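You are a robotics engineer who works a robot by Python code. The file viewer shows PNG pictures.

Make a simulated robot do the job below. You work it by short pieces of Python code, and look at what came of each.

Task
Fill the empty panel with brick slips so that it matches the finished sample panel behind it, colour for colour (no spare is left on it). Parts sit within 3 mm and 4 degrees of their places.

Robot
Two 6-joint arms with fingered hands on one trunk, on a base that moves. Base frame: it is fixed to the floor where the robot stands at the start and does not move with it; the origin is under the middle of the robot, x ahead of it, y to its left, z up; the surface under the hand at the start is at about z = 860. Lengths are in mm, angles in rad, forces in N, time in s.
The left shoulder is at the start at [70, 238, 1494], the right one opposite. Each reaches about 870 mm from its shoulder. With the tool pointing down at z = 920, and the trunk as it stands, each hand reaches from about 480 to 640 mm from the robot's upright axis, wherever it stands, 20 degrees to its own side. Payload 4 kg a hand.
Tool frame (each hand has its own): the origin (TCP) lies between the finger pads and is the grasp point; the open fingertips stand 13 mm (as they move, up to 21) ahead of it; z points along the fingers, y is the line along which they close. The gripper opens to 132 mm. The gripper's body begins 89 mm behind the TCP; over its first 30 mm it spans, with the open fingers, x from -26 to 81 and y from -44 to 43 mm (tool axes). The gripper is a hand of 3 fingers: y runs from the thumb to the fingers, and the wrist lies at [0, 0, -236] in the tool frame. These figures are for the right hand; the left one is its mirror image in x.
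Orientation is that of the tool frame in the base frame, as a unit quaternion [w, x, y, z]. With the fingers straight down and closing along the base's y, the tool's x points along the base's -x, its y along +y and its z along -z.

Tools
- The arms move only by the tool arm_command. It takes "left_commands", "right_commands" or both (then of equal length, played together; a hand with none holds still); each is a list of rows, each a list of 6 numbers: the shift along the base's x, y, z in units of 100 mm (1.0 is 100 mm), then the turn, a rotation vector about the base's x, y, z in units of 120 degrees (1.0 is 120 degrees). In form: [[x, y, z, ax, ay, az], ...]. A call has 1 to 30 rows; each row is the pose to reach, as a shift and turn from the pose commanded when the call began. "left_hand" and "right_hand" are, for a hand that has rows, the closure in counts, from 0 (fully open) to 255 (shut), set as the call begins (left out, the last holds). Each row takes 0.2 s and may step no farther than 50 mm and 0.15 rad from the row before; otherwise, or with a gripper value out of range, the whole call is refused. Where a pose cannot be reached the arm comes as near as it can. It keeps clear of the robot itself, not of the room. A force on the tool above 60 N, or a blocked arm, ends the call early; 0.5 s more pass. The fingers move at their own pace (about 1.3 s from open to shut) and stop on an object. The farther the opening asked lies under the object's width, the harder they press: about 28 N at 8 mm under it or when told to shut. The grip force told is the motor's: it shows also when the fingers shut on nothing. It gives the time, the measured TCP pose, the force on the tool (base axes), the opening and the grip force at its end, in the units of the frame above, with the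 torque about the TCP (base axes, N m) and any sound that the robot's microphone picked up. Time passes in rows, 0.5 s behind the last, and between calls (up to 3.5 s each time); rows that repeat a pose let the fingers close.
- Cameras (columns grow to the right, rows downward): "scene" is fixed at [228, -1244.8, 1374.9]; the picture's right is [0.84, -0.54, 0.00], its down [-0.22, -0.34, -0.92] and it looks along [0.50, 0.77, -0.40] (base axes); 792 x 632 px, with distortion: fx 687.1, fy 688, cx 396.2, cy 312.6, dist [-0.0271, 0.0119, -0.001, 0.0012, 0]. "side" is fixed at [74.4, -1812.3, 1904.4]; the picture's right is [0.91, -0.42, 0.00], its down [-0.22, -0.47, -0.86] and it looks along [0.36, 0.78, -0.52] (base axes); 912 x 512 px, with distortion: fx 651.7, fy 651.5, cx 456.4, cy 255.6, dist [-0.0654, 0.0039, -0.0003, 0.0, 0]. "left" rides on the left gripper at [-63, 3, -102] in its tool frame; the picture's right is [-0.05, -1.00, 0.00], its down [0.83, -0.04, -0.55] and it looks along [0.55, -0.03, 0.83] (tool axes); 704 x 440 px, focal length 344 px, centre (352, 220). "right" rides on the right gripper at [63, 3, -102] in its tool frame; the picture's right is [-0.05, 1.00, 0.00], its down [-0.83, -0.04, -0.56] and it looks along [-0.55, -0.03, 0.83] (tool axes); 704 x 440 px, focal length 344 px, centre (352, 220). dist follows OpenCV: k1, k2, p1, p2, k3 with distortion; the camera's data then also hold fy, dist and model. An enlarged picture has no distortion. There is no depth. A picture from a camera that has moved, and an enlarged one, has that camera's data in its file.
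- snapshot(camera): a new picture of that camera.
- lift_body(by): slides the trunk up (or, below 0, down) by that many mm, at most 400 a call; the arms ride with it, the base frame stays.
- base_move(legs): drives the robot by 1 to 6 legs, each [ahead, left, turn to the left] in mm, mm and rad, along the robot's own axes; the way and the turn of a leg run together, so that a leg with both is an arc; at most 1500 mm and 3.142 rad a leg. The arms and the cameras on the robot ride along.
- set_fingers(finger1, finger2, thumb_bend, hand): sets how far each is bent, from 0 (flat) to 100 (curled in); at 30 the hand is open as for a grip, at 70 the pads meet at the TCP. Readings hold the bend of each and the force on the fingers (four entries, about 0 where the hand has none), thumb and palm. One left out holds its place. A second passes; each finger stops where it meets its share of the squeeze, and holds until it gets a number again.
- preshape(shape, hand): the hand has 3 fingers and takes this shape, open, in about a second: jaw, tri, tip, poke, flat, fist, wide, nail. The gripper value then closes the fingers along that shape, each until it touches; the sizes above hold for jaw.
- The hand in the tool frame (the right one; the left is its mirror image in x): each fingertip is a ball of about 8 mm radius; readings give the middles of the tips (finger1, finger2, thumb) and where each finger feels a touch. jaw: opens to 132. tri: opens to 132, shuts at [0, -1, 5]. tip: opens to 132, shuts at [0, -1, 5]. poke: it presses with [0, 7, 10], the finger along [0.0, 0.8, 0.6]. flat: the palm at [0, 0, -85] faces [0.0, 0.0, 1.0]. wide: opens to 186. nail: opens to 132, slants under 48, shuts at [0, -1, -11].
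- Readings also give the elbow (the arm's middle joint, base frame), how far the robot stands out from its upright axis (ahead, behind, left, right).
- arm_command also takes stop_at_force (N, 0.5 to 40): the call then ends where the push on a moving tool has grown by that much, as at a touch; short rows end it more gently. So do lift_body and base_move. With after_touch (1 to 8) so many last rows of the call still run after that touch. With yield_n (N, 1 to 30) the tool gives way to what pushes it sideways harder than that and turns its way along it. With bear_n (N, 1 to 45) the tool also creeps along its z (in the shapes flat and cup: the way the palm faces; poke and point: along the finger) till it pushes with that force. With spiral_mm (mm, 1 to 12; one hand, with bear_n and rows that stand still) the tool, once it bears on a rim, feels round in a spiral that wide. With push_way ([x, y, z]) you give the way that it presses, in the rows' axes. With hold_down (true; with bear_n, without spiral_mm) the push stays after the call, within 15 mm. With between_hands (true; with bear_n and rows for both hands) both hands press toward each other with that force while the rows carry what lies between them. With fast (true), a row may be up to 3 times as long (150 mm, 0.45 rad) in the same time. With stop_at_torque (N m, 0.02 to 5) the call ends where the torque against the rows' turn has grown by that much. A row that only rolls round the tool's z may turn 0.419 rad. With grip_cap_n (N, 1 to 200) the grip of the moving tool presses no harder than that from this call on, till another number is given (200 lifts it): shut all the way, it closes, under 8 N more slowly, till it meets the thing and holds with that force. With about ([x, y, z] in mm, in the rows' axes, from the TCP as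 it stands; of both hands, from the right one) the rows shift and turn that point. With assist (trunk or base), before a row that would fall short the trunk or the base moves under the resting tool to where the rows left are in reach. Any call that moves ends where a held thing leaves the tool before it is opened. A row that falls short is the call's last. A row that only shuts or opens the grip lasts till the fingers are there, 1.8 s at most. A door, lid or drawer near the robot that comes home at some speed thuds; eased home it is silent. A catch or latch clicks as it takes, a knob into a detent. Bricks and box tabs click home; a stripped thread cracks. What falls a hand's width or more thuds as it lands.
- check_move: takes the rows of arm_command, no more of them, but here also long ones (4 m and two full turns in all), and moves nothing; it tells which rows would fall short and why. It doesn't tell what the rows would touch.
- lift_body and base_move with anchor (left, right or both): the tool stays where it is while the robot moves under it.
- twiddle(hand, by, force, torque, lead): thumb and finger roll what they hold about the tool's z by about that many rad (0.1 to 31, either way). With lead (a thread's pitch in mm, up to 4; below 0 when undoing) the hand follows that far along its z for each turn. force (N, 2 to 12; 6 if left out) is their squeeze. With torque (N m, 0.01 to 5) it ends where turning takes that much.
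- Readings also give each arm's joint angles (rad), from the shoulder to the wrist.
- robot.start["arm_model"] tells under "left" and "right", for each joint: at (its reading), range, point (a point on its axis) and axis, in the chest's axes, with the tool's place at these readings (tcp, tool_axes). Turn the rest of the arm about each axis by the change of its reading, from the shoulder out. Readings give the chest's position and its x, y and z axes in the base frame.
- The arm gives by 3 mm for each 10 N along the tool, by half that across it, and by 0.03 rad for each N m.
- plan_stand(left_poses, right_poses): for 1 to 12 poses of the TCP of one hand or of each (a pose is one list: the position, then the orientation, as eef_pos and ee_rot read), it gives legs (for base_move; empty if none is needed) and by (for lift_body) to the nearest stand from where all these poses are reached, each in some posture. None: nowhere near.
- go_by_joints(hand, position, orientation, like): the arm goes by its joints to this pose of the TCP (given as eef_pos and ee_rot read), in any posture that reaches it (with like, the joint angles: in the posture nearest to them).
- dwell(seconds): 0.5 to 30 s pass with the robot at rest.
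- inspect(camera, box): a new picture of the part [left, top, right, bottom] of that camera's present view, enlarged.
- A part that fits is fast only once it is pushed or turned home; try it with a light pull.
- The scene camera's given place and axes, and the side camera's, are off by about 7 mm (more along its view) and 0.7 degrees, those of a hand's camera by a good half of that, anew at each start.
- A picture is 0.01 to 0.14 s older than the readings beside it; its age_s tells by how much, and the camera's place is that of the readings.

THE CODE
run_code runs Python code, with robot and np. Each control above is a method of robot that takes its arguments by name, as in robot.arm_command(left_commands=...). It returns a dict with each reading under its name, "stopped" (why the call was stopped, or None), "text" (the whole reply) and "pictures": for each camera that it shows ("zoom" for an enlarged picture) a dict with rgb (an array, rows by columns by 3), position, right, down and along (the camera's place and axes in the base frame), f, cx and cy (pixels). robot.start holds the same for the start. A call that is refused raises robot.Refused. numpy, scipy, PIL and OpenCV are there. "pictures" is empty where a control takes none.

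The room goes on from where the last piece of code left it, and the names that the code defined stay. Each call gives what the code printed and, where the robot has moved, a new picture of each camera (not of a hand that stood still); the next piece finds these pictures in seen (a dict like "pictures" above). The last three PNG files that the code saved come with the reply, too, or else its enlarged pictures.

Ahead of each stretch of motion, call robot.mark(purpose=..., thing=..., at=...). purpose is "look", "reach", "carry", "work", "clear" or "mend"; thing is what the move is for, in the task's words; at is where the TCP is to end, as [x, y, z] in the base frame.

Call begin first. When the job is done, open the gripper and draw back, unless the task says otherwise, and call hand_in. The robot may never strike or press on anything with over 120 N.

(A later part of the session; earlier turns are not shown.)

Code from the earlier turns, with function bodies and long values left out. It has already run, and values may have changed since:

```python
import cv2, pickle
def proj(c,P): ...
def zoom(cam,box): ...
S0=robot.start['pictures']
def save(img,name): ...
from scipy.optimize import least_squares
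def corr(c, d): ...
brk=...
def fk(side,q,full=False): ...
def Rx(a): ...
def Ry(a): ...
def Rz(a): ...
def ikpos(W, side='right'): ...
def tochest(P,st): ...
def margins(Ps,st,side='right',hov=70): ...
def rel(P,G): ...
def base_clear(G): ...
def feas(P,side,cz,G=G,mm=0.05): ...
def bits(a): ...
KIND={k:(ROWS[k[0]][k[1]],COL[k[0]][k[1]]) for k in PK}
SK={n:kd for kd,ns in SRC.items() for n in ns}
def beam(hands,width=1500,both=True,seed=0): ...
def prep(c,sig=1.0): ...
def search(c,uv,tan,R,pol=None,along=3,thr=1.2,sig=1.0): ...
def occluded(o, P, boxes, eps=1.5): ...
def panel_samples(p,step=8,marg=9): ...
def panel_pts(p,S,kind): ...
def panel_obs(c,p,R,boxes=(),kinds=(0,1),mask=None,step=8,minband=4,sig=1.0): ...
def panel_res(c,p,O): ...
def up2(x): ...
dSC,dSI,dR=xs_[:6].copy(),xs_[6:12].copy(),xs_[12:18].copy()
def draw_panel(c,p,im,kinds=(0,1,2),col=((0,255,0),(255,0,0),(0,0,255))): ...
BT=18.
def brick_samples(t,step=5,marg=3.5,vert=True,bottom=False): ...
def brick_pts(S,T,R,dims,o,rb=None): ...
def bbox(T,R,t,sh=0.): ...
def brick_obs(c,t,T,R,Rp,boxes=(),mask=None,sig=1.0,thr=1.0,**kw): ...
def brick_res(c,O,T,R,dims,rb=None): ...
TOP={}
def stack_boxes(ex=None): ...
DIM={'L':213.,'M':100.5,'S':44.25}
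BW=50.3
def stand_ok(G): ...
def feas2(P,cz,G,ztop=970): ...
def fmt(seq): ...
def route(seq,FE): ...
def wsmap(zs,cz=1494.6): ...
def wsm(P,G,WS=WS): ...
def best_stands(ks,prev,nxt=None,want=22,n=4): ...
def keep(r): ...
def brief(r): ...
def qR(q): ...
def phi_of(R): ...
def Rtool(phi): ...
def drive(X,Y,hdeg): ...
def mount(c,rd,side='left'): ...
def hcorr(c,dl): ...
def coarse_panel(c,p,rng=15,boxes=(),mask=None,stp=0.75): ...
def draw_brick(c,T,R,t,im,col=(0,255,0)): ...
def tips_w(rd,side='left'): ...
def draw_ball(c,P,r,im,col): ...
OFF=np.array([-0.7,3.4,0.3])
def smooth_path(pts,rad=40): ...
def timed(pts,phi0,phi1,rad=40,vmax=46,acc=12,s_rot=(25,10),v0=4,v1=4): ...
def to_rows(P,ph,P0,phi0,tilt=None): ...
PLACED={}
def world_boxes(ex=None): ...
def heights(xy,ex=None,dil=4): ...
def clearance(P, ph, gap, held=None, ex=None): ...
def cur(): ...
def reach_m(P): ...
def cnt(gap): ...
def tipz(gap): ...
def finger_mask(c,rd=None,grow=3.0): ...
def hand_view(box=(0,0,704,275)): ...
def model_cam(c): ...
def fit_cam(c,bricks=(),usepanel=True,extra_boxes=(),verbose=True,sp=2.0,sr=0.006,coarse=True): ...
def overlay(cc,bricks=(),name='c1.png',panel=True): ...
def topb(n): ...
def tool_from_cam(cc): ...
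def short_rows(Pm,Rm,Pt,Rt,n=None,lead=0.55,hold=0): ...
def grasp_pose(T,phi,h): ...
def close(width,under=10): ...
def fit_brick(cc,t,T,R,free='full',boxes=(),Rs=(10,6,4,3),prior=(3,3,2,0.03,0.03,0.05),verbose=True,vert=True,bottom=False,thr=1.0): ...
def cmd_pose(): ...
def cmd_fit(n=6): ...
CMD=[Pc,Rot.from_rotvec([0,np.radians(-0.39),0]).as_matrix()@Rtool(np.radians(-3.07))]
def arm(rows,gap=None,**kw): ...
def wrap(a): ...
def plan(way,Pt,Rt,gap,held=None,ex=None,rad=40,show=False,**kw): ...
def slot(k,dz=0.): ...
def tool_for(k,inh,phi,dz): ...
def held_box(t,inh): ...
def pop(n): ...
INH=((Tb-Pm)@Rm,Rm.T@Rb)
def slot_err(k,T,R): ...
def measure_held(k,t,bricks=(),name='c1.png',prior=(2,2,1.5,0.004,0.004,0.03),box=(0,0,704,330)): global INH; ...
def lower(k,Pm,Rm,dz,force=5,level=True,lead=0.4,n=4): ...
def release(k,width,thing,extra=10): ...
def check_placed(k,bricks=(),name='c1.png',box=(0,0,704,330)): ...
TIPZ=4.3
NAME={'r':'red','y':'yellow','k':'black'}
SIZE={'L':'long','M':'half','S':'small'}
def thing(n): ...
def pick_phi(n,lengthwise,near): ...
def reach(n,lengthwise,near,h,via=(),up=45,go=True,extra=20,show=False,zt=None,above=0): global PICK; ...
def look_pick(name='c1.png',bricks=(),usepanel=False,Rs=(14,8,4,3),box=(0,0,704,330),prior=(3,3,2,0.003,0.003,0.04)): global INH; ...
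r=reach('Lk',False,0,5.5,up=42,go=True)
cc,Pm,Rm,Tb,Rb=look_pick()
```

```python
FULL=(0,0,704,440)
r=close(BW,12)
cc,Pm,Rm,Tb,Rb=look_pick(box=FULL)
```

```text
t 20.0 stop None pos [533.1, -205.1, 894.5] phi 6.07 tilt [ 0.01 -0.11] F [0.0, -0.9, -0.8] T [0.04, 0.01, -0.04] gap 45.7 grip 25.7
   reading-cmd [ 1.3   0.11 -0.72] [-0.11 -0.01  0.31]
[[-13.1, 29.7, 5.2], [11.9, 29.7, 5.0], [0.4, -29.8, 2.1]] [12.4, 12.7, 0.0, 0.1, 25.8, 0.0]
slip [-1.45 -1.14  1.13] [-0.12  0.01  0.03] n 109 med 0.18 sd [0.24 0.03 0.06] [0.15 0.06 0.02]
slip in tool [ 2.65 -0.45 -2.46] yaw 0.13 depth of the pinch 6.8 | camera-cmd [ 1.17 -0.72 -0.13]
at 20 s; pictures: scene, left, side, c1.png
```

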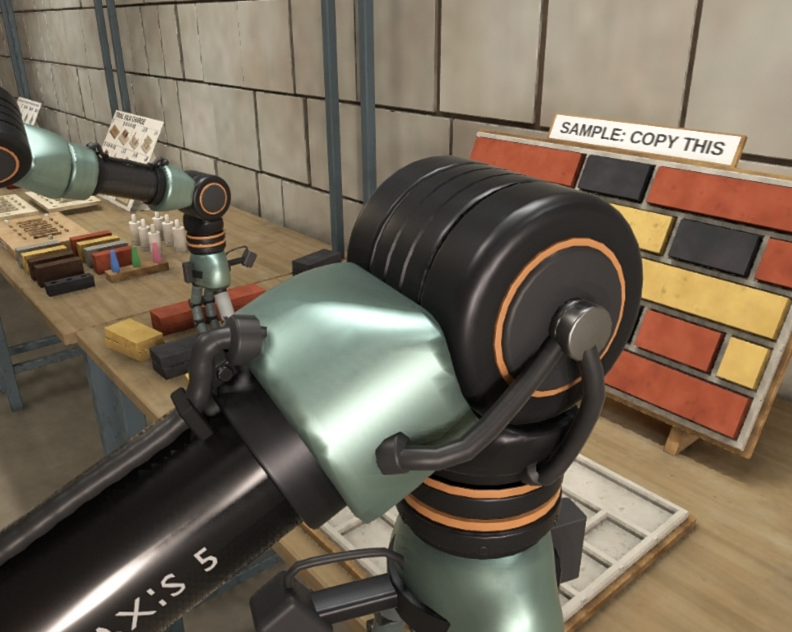

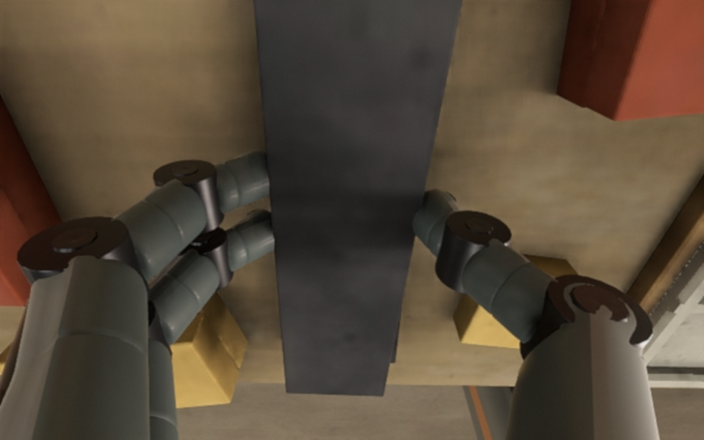

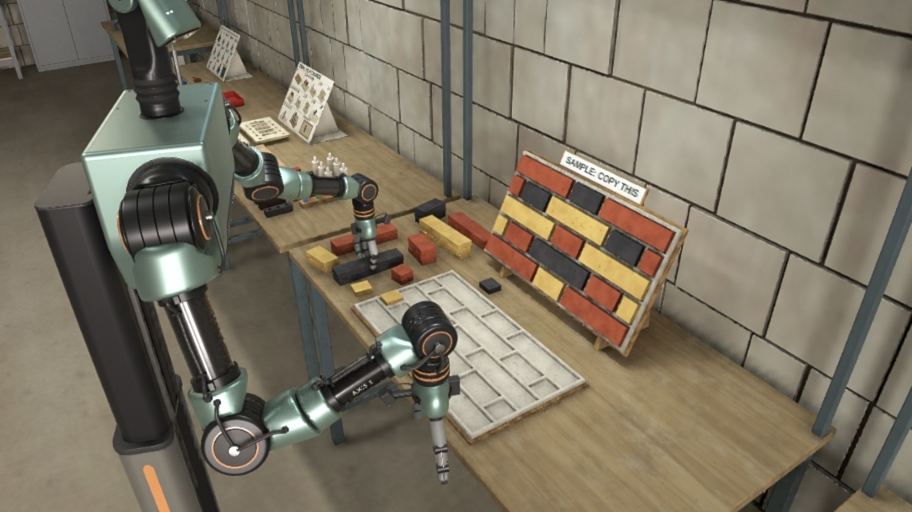

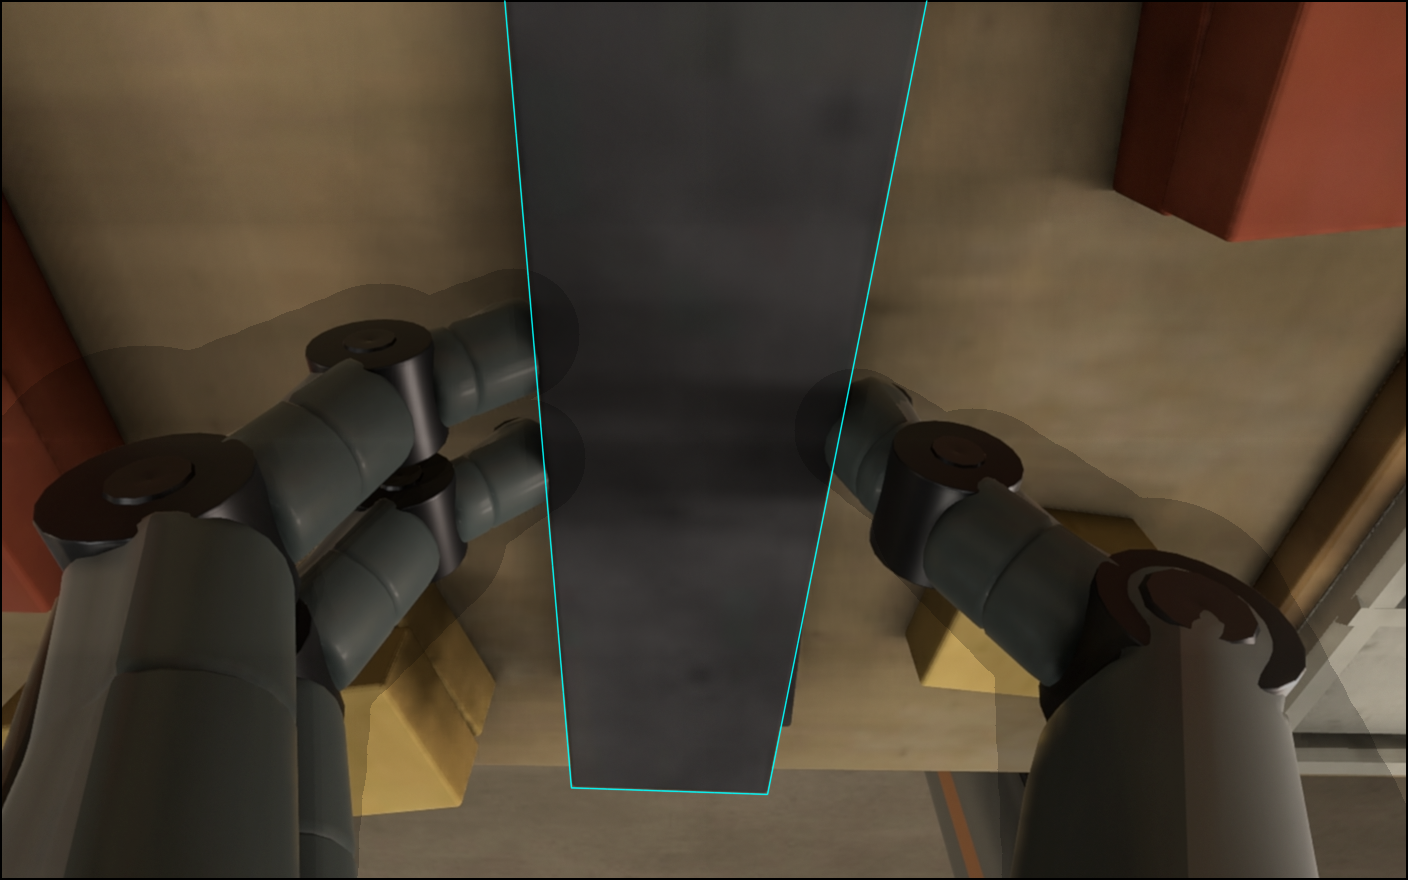

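```python
V=cc_raw=hand_view(FULL); V['mask']=finger_mask(V,grow=1.0)
bl=[topb('Sr'),topb('My'),topb('Lr1')]
cc=fit_cam(V,bl,usepanel=False); Pm,Rm=tool_from_cam(cc)
Tb,Rb=fit_brick(cc,'L',TOP['Lk'][:3],Rz(TOP['Lk'][3]),boxes=world_boxes('Lk'),prior=(3,3,2,0.003,0.003,0.04)); print((Tb-Pm)@Rm)
overlay(cc,[('L',Tb,Rb)]+bl)
O=cc['Ob']
f=lambda x: brick_res(cc,O,np.r_[x[:2],896.1],Rz(x[2]),(DIM['L'],x[3],BT))
s=least_squares(f,[*Tb[:2],TOP['Lk'][3],BW],loss='cauchy',f_scale=.5); print(s.x,TOP['Lk'],np.median(np.abs(s.fun)))
a=zoom('left',[230,330,410,440]); save(a['rgb'],'c2.png')
a=zoom('left',[530,30,700,140]); save(a['rgb'],'c3.png')
```

```text
cam [-0.55  3.12 -0.61] [ 0.01 -0.36  0.17] n 0 [14, 25, 0] med 0.5 sd [0.63 0.96 0.66]
slip [-1.32  1.8   0.11] [-0.12 -0.34  0.2 ] n 109 med 0.18 sd [0.26 0.03 0.06] [0.14 0.07 0.02]
[ 2.61 -0.46 -2.46]
[ 532.03 -207.06    0.1    50.38] [ 532.53 -208.91  896.12    0.1 ] 0.28701948792462384
at 20 s; pictures: c1.png, c2.png, c3.png
```

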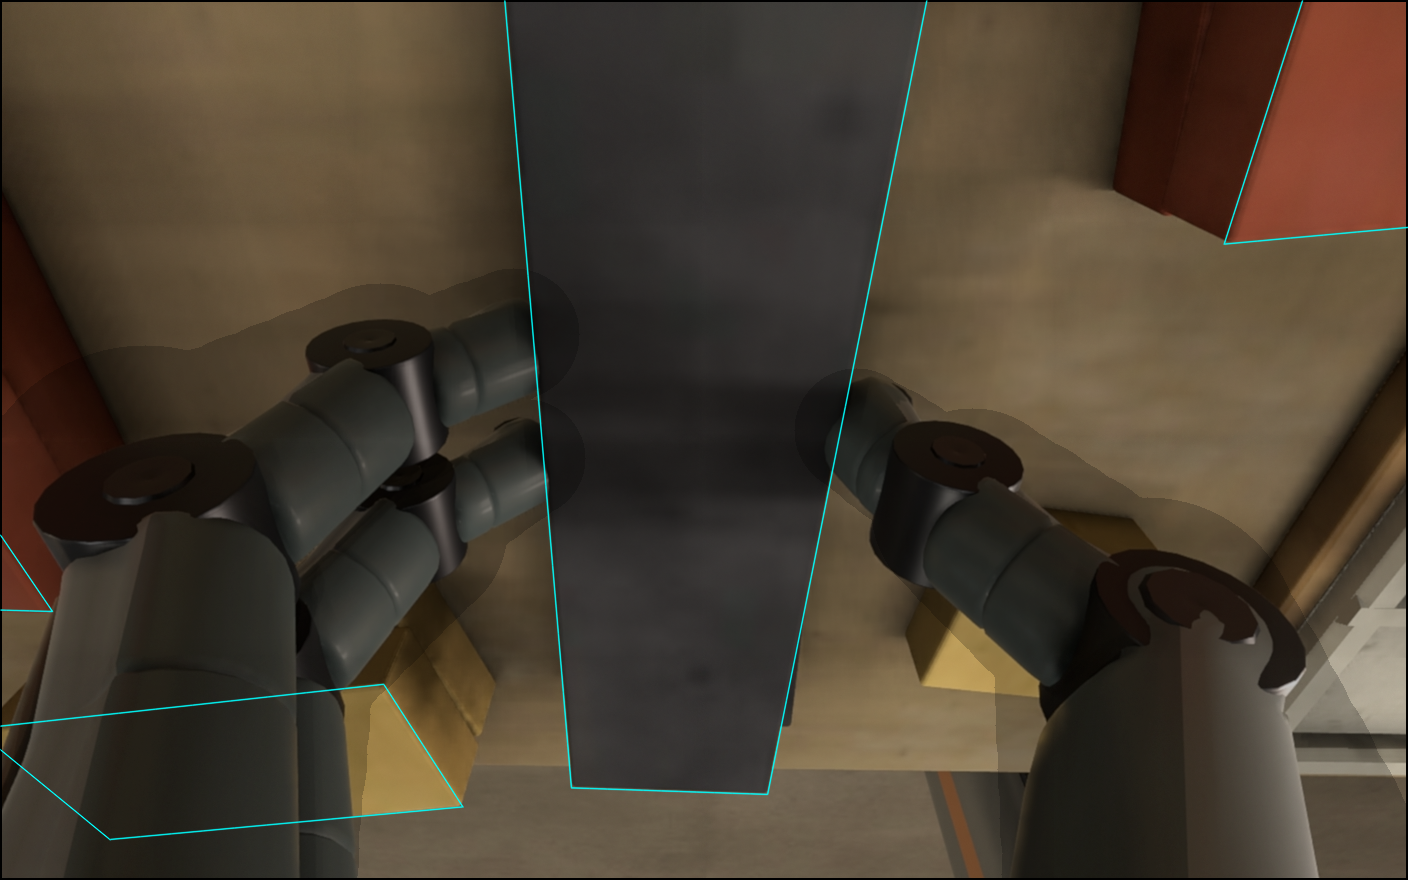

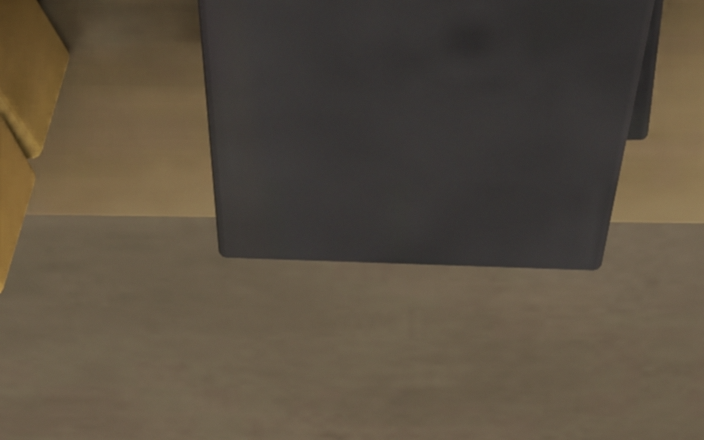

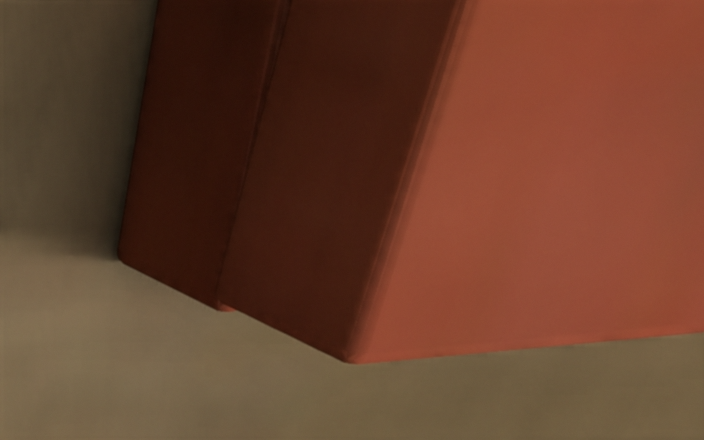

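```python
def level_inh():
    tb,Rb=INH; return tb,Rb
def carry(k,phi,zt,via=(),hov=14,go=True,show=False,vmax=44,acc=10,popit=True):
    t=KIND[k][0]; n=PICK['n']
    Pt,Rt=tool_for(k,INH,np.radians(phi),hov); Pt=Pt+OFF
    first=[np.r_[CMD[0][:2],zt]] if zt>CMD[0][2]+5 else []
    way=first+[np.array(v,float) for v in via]+[np.r_[Pt[:2],zt]]
    rad=[((zt-CMD[0][2])*0.55,80)]*len(first)+[150]*len(via)+[(80,(zt-Pt[2])*0.6)]
    if not PICK.get('popped'): pop(n); PICK['popped']=True
    print('to',Pt,'phi',np.degrees(phi_of(Rt)).round(1),'tilt',np.degrees(Rt[:2,2]))
    rows,ok=plan(way,Pt,Rt,PICK['w']-5,held_box(t,INH),rad=rad,show=show,vmax=vmax,acc=acc,v0=2,v1=2,s_rot=((zt-CMD[0][2])*0.9 if first else 0,(zt-Pt[2])*0.9))
    if ok and go:
        robot.mark(purpose='carry',thing=thing(n),at=[float(v) for v in Pt-[0,0,hov]]); r=arm(rows); print(r['left_finger forces']); return r
carry((1,2),-82,948,go=False,show=True)
```

```text
to [ 567.84 -650.2   901.83] phi -82.1 tilt [-0.01  0.05]
[[ 531.8  -205.21  901.73    5.76    6.77    0.42  601.45]
 [ 531.8  -205.21  917.4     5.76   22.43    0.51  592.27]
 [ 532.24 -210.73  932.19    5.76   37.23    0.59  581.61]
 [ 533.73 -229.13  942.05    4.39   47.08    0.64  568.84]
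 [ 536.14 -258.9   947.05    0.12   33.94    0.6   555.33]
 [ 539.24 -297.1   948.     -6.82   34.89    0.55  543.09]
 [ 542.09 -332.32  948.    -14.4    34.89    0.5   534.52]
 [ 544.67 -364.19  948.    -21.98   42.16    0.47  528.68]
 [ 547.11 -394.29  948.    -29.56   42.16    0.44  524.89]
 [ 549.48 -423.58  948.    -37.14   42.16    0.41  522.86]
 [ 551.85 -452.78  948.    -44.72   42.16    0.39  522.48]
 [ 554.26 -482.58  948.    -52.3    42.16    0.38  523.77]
 [ 556.79 -513.83  948.    -59.88   42.16    0.37  526.96]
 [ 559.55 -547.89  948.    -67.46   52.16    0.38  532.51]
 [ 562.66 -586.32  947.68  -74.82   51.84    0.35  541.49]
 [ 565.29 -618.78  944.16  -79.81   48.31    0.28  552.91]
 [ 567.07 -640.74  936.07  -82.14   40.22    0.24  564.83]
 [ 567.81 -649.87  923.54  -82.14   27.69    0.23  575.29]
 [ 567.84 -650.2   908.35  -82.14   12.5     0.24  584.4 ]
 [ 567.84 -650.2   901.83  -82.14    5.99    0.24  588.33]]
20 rows; clear [7, 22, 37, 47, 34, 35, 35, 42, 42, 42, 42, 42, 42, 52, 52, 48, 40, 28, 13, 6] reach min 0.23 r max 601.0 | every row is in reach
at 20 s; pictures: scene, side
```

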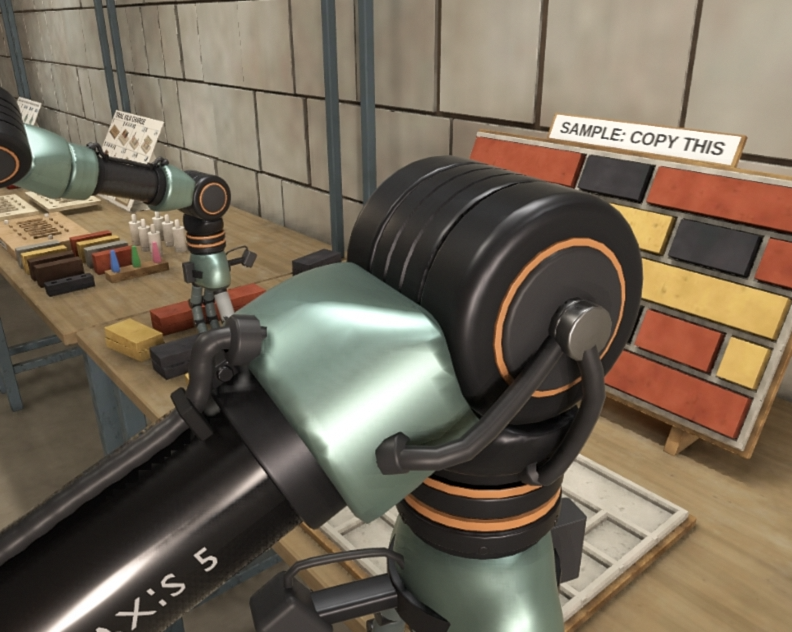

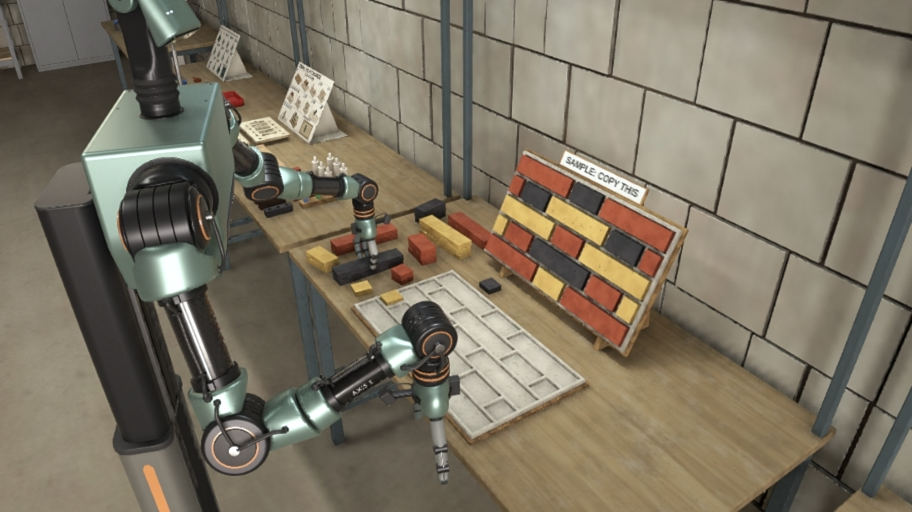

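```python
r=carry((1,2),-82,948,hov=16)
cc,Pm,Rm,Tb,Rb=measure_held((1,2),'L',prior=(2,2,1.5,0.01,0.02,0.03),box=FULL)
def side_view(T,Rb,t,name='c2.png',w=76,h=43,cam='side'):
    c0=S0[cam]; dd=dSI if cam=='side' else dSC
    if cam=='scene': w,h=w*1.3,h*1.8
    uv=proj(c0,T)[0]; H,W=c0['rgb'].shape[:2]; uv=np.clip(uv,[w,h],[W-w,H-h]); a=corr(zoom(cam,[uv[0]-w,uv[1]-h,uv[0]+w,uv[1]+h]),dd); im=a['rgb'].copy(); draw_brick(a,T,Rb,t,im); save(im,name); return a
a=side_view(Tb,Rb,'L')
```

```text
to [ 567.84 -650.2   903.83] phi -82.1 tilt [-0.01  0.05]
20 rows; clear [7, 22, 37, 47, 34, 35, 35, 42, 42, 42, 42, 42, 42, 52, 52, 49, 41, 29, 14, 8] reach min 0.23 r max 601.0 | every row is in reach
t 24.3 stop None pos [569.5, -650.5, 901.3] phi -81.81 tilt [-0.17  0.15] F [0.4, 0.4, -4.2] T [-0.02, 0.02, -0.01] gap 45.4 grip 25.1
   reading-cmd [ 1.66 -0.3  -2.53] [0.1  0.17 0.33]
[11.7, 12.0, 0.0, 0.0, 23.7, 0.0]
cam [ 0.91 -0.79  0.14] [-0.   -0.09  0.05] n 151 [] med 0.18 sd [0.19 0.19 0.04]
slip [-0.08  0.84 -0.67] [-0.74  0.19 -0.01] n 112 med 0.08 sd [0.04 0.22 0.06] [0.07 0.16 0.02]
in hand [ 3.49 -0.41 -1.78] | off the pocket (u,v,z) [-0.1   3.34 13.57] deg [-0.32 -0.39  0.28]
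   camera-cmd [ 3.38 -0.27 -1.78] [0.31 0.08 0.29]
at 24 s; pictures: scene, left, side, c1.png, c2.png
```

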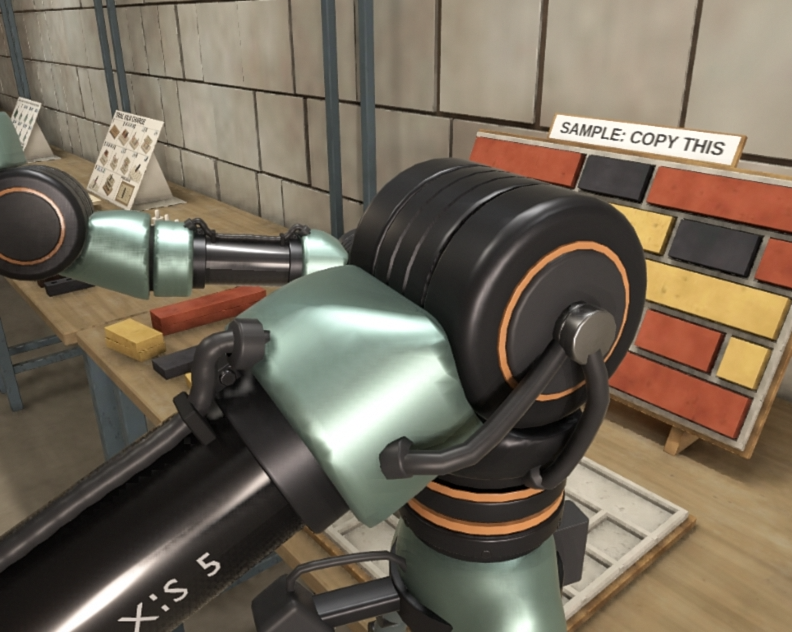

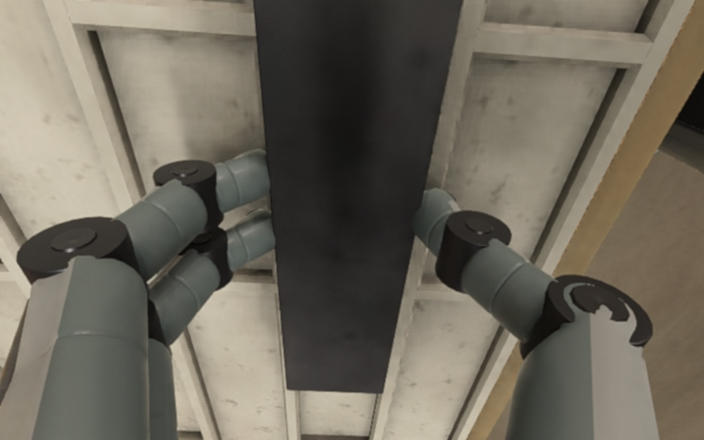

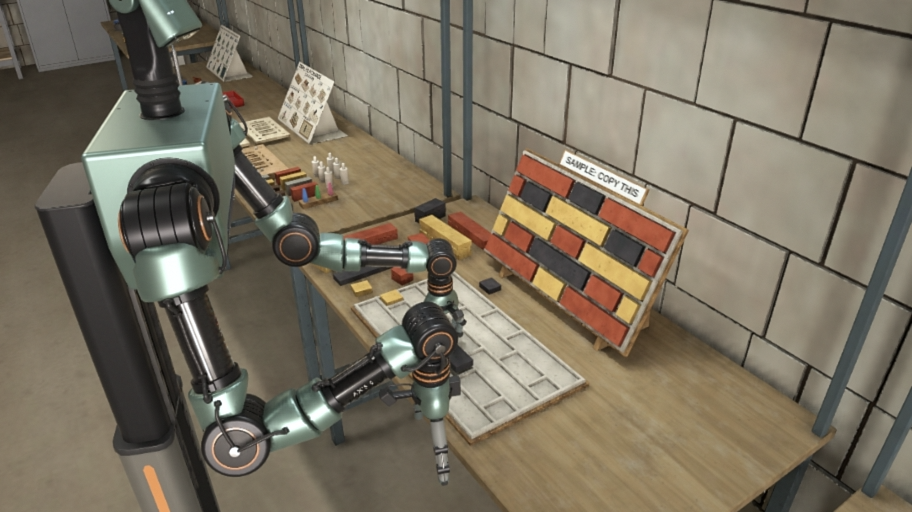

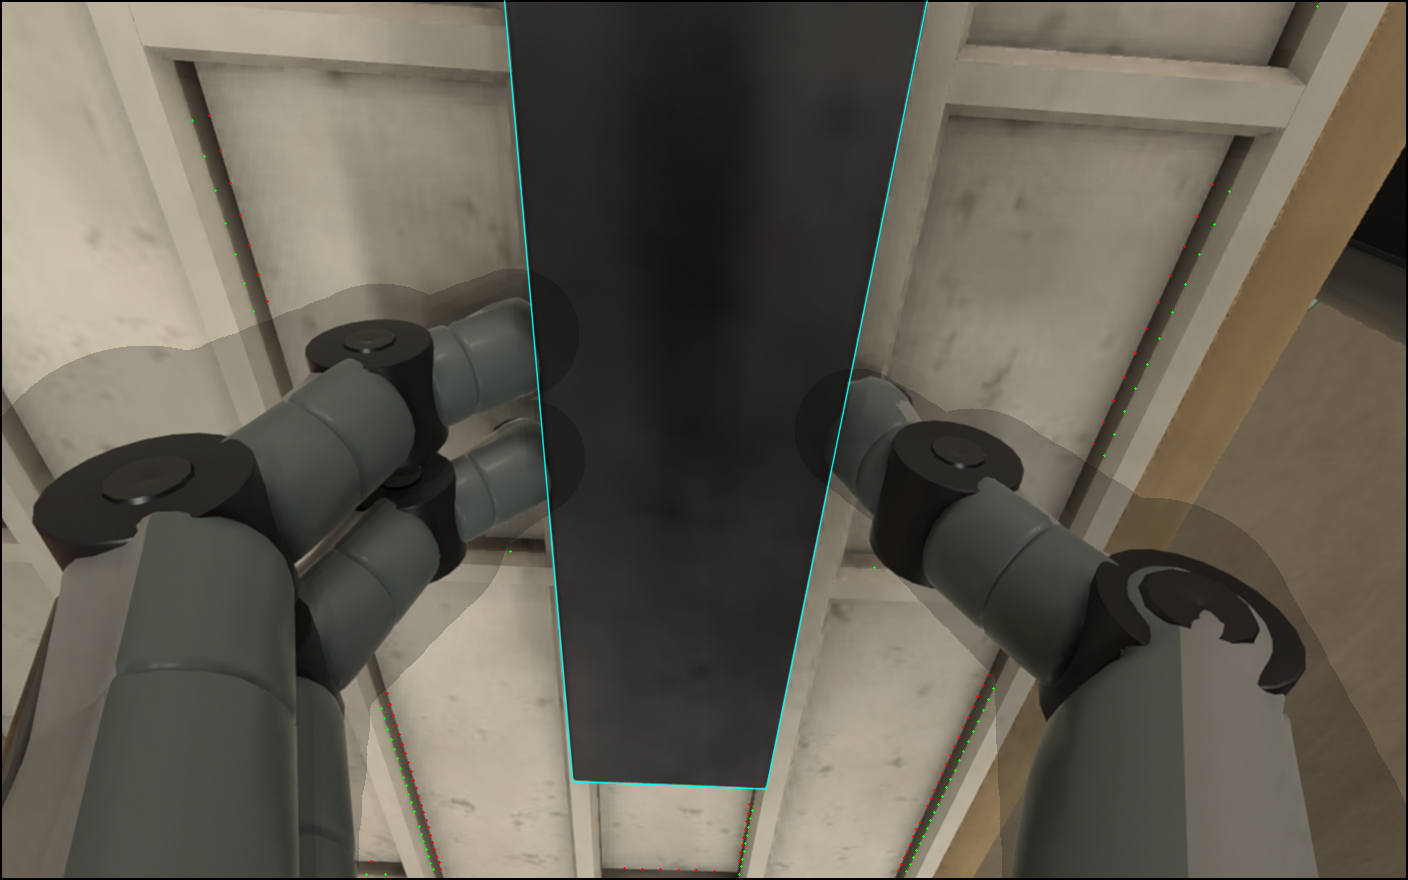

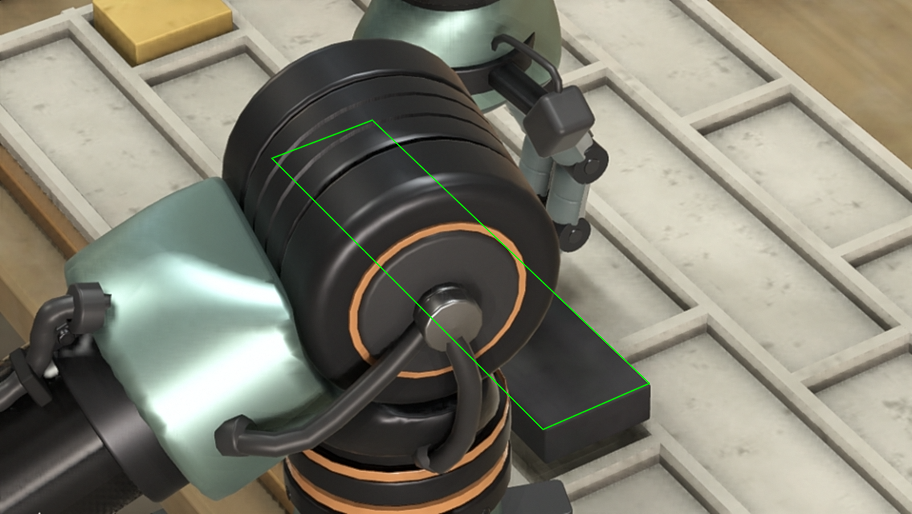

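```python
r=lower((1,2),Pm,Rm,4.5,lead=0.45,n=5)
cc,Pm,Rm,Tb,Rb=measure_held((1,2),'L',prior=(2,2,1.5,0.01,0.02,0.03),box=FULL)
```

```text
lower [-3.31 -0.54 -9.09]
t 26.1 stop None pos [566.3, -650.1, 895.2] phi -82.3 tilt [0.2  0.58] F [0.2, 0.5, -3.2] T [-0.05, 0.01, -0.04] gap 45.4 grip 25.5
   reading-cmd [1.77 0.64 0.46] [0.1  0.05 0.13]
[11.7, 12.0, 0.0, 0.0, 23.1, 0.0]
cam [ 1.33 -0.91 -1.08] [ 0.03  0.07 -0.01] n 138 [] med 0.19 sd [0.19 0.13 0.04]
slip [ 0.1  -0.51  0.06] [-0.23  0.03  0.02] n 111 med 0.08 sd [0.04 0.24 0.06] [0.07 0.17 0.02]
in hand [ 2.97 -0.38 -1.85] | off the pocket (u,v,z) [ 1.13 -1.49  5.9 ] deg [-0.21 -0.26 -0.17]
   camera-cmd [ 1.95 -1.09 -0.43] [0.25 0.21 0.1 ]
at 26 s; pictures: scene, left, side, c1.png
```

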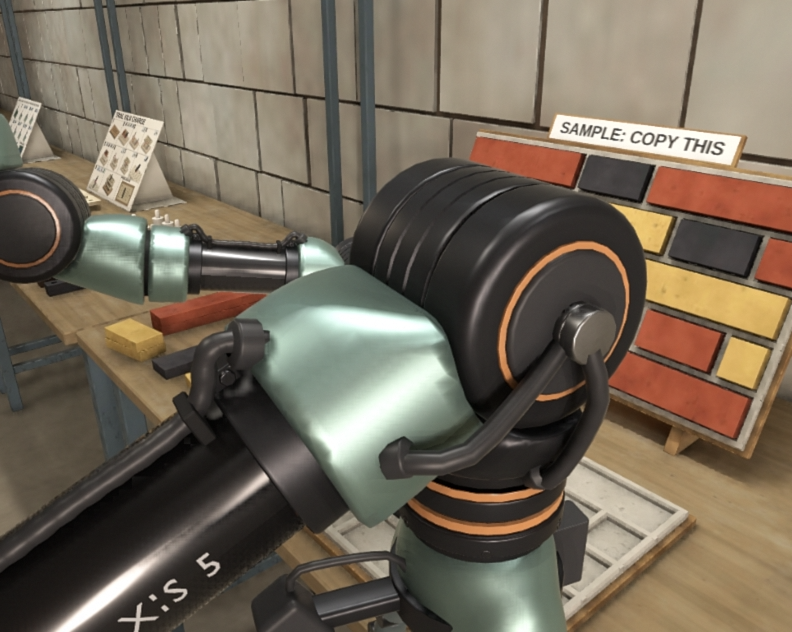

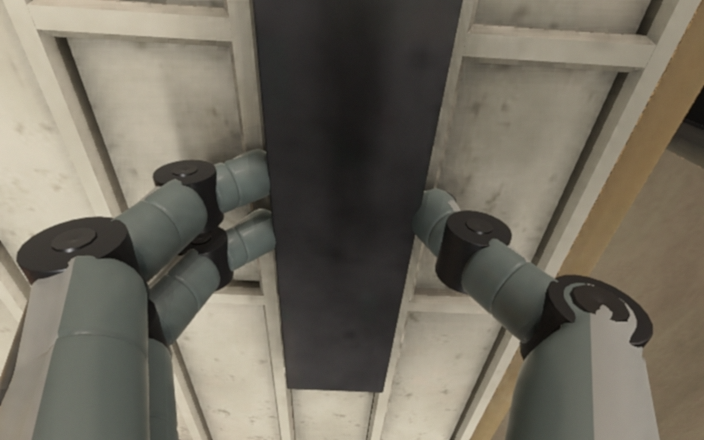

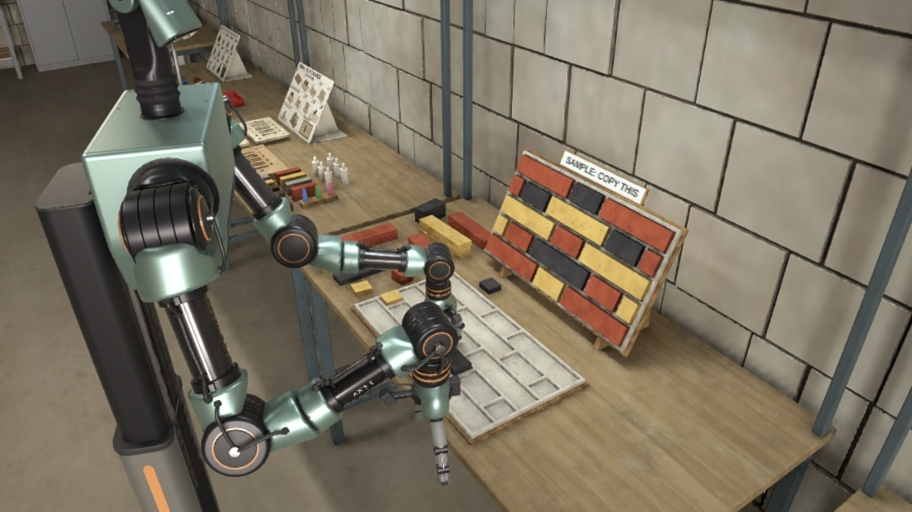

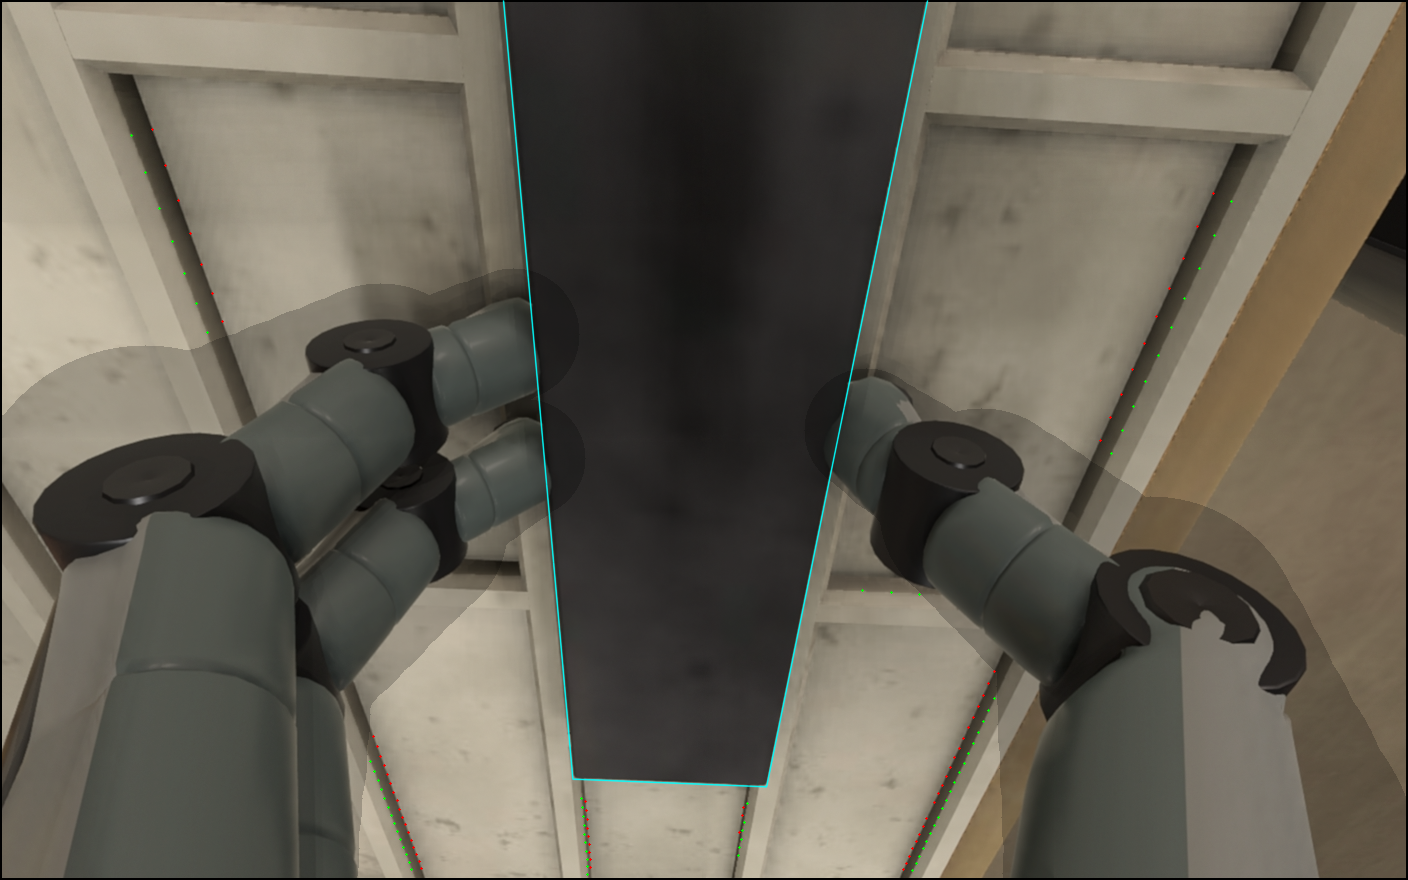

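```python
def ease(k,Tb,Rb,dz,gain=0.6,force=5,n=2):
    T0,R0=slot(k); D=(T0-Tb)*gain; D[2]=T0[2]+dz-Tb[2]
    rows=[[float(v) for v in np.r_[D[:2]/100,D[2]*(i/n)/100,0,0,0]] for i in range(1,n+1)]; print('ease',D)
    r=arm(rows,stop_at_force=force); print(r['left_finger forces']); return r
r=ease((1,2),Tb,Rb,3.8)
r=release((1,2),BW,thing('Lk')); cc=check_placed((1,2),box=FULL); a=side_view(*PLACED[1,2],'L')
```

```text
ease [ 0.79  0.79 -2.1 ]
t 26.7 stop None pos [565.5, -648.7, 893.2] phi -82.3 tilt [0.2  0.58] F [-1.1, 0.6, 1.3] T [-0.05, -0.13, 0.03] gap 45.6 grip 25.5
   reading-cmd [0.18 1.24 0.56] [0.1  0.05 0.13]
[17.2, 11.9, 0.0, 0.1, 24.3, 0.1]
t 28.8 stop None pos [565.5, -649.1, 893.3] phi -82.3 tilt [0.03 0.73] F [1.0, -0.3, -0.6] T [-0.02, -0.01, 0.01] gap 60.1 grip 0.1
   reading-cmd [0.18 0.84 0.66] [0.25 0.22 0.13]
[[-12.1, 38.0, 4.5], [12.3, 38.1, 5.9], [0.2, -38.7, 4.5]] [0.0, 0.0, 0.0, 0.0, 0.0, 0.0]
cam [ 1.19 -0.14 -0.69] [0.04 0.03 0.09] n 157 [] med 0.23 sd [0.15 0.08 0.04]
slip [ 0.3  -6.5   0.68] [ 1.59 -0.02 -0.36] n 106 med 0.1 sd [0.06 0.34 0.11] [0.11 0.16 0.03]
PLACED (1, 2) off (u,v,z) [ 6.48 -0.58  0.68] deg [ 0.23  1.57 -0.36]
at 29 s; pictures: scene, left, side, c1.png, c2.png
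```

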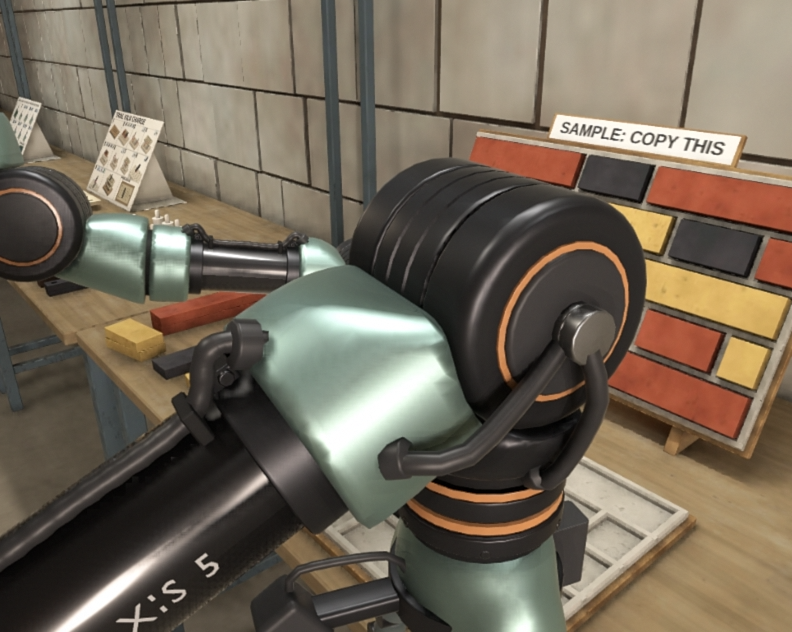

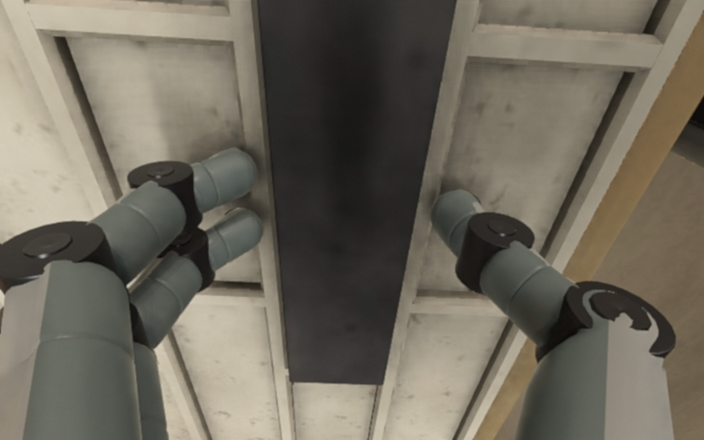

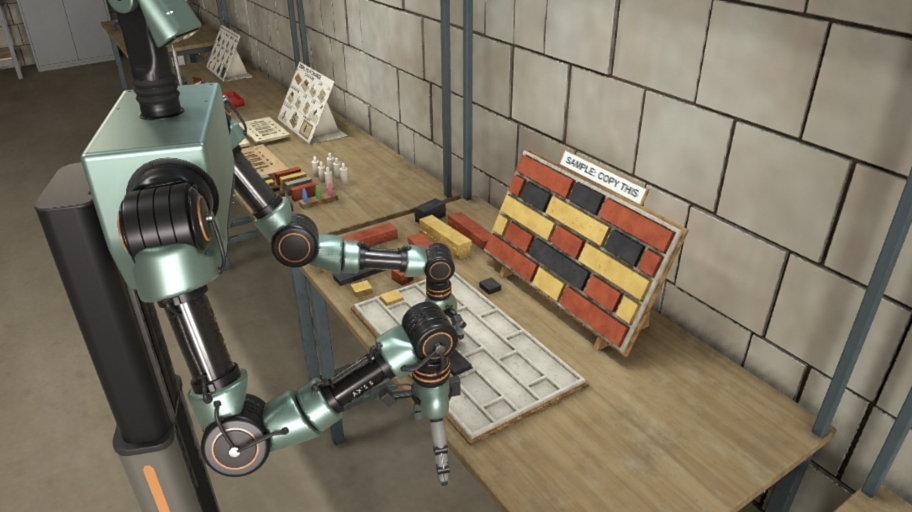

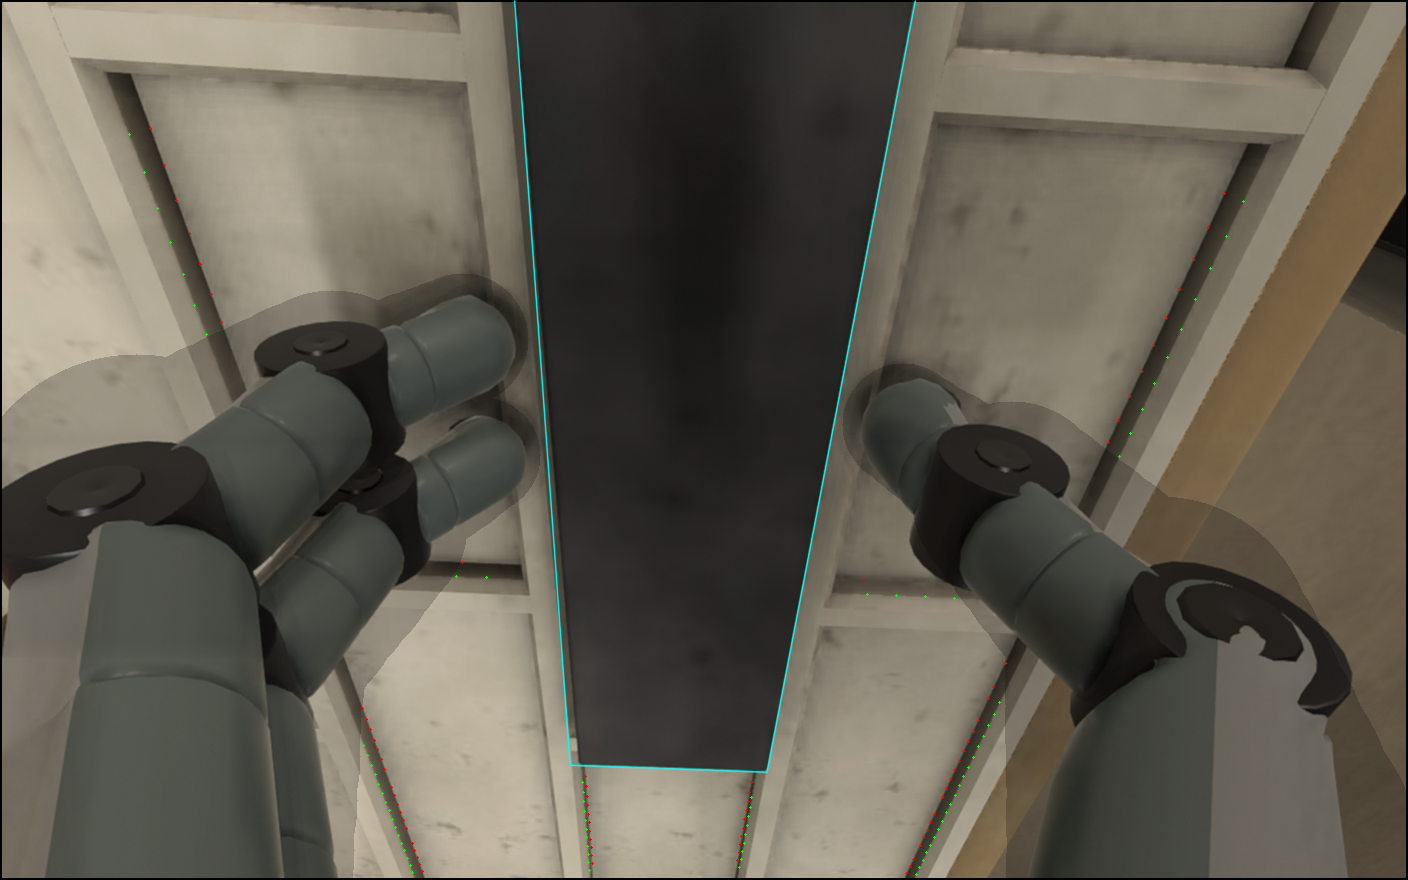

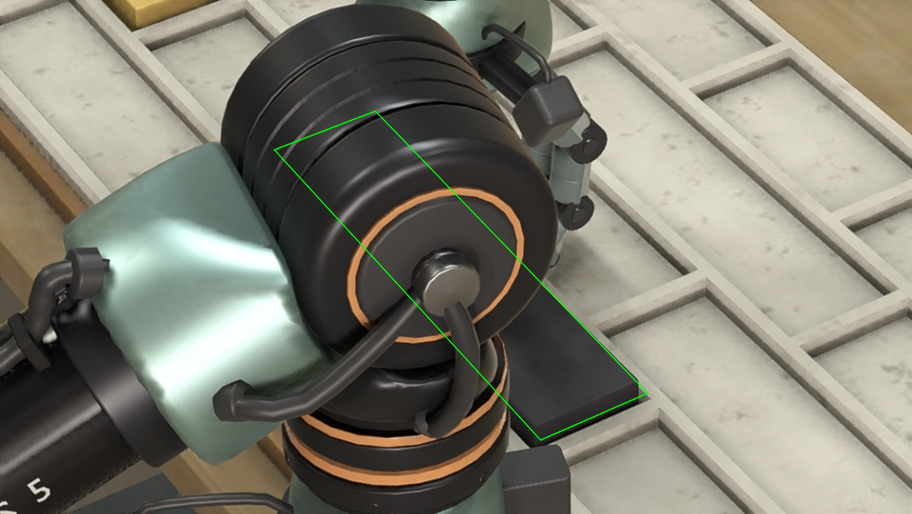

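```python
T,R=slot((1,2)); overlay(cc,[('L',T,R)])
im=cc['rgb'].copy(); draw_brick(cc,T,R,'L',im,(0,255,255)); g=(255*(im/255.)**0.6).astype(np.uint8); save(cv2.resize(g[560:860,500:860],None,fx=2.5,fy=2.5,interpolation=cv2.INTER_CUBIC),'c1.png')
a=side_view(T,R,'L'); im=a['rgb'].copy(); draw_brick(a,T,R,'L',im); g=(255*(im/255.)**0.6).astype(np.uint8); save(cv2.resize(g[260:480,470:720],None,fx=3,fy=3,interpolation=cv2.INTER_CUBIC),'c2.png')
```

```text
at 29 s; pictures: c1.png, c2.png
```

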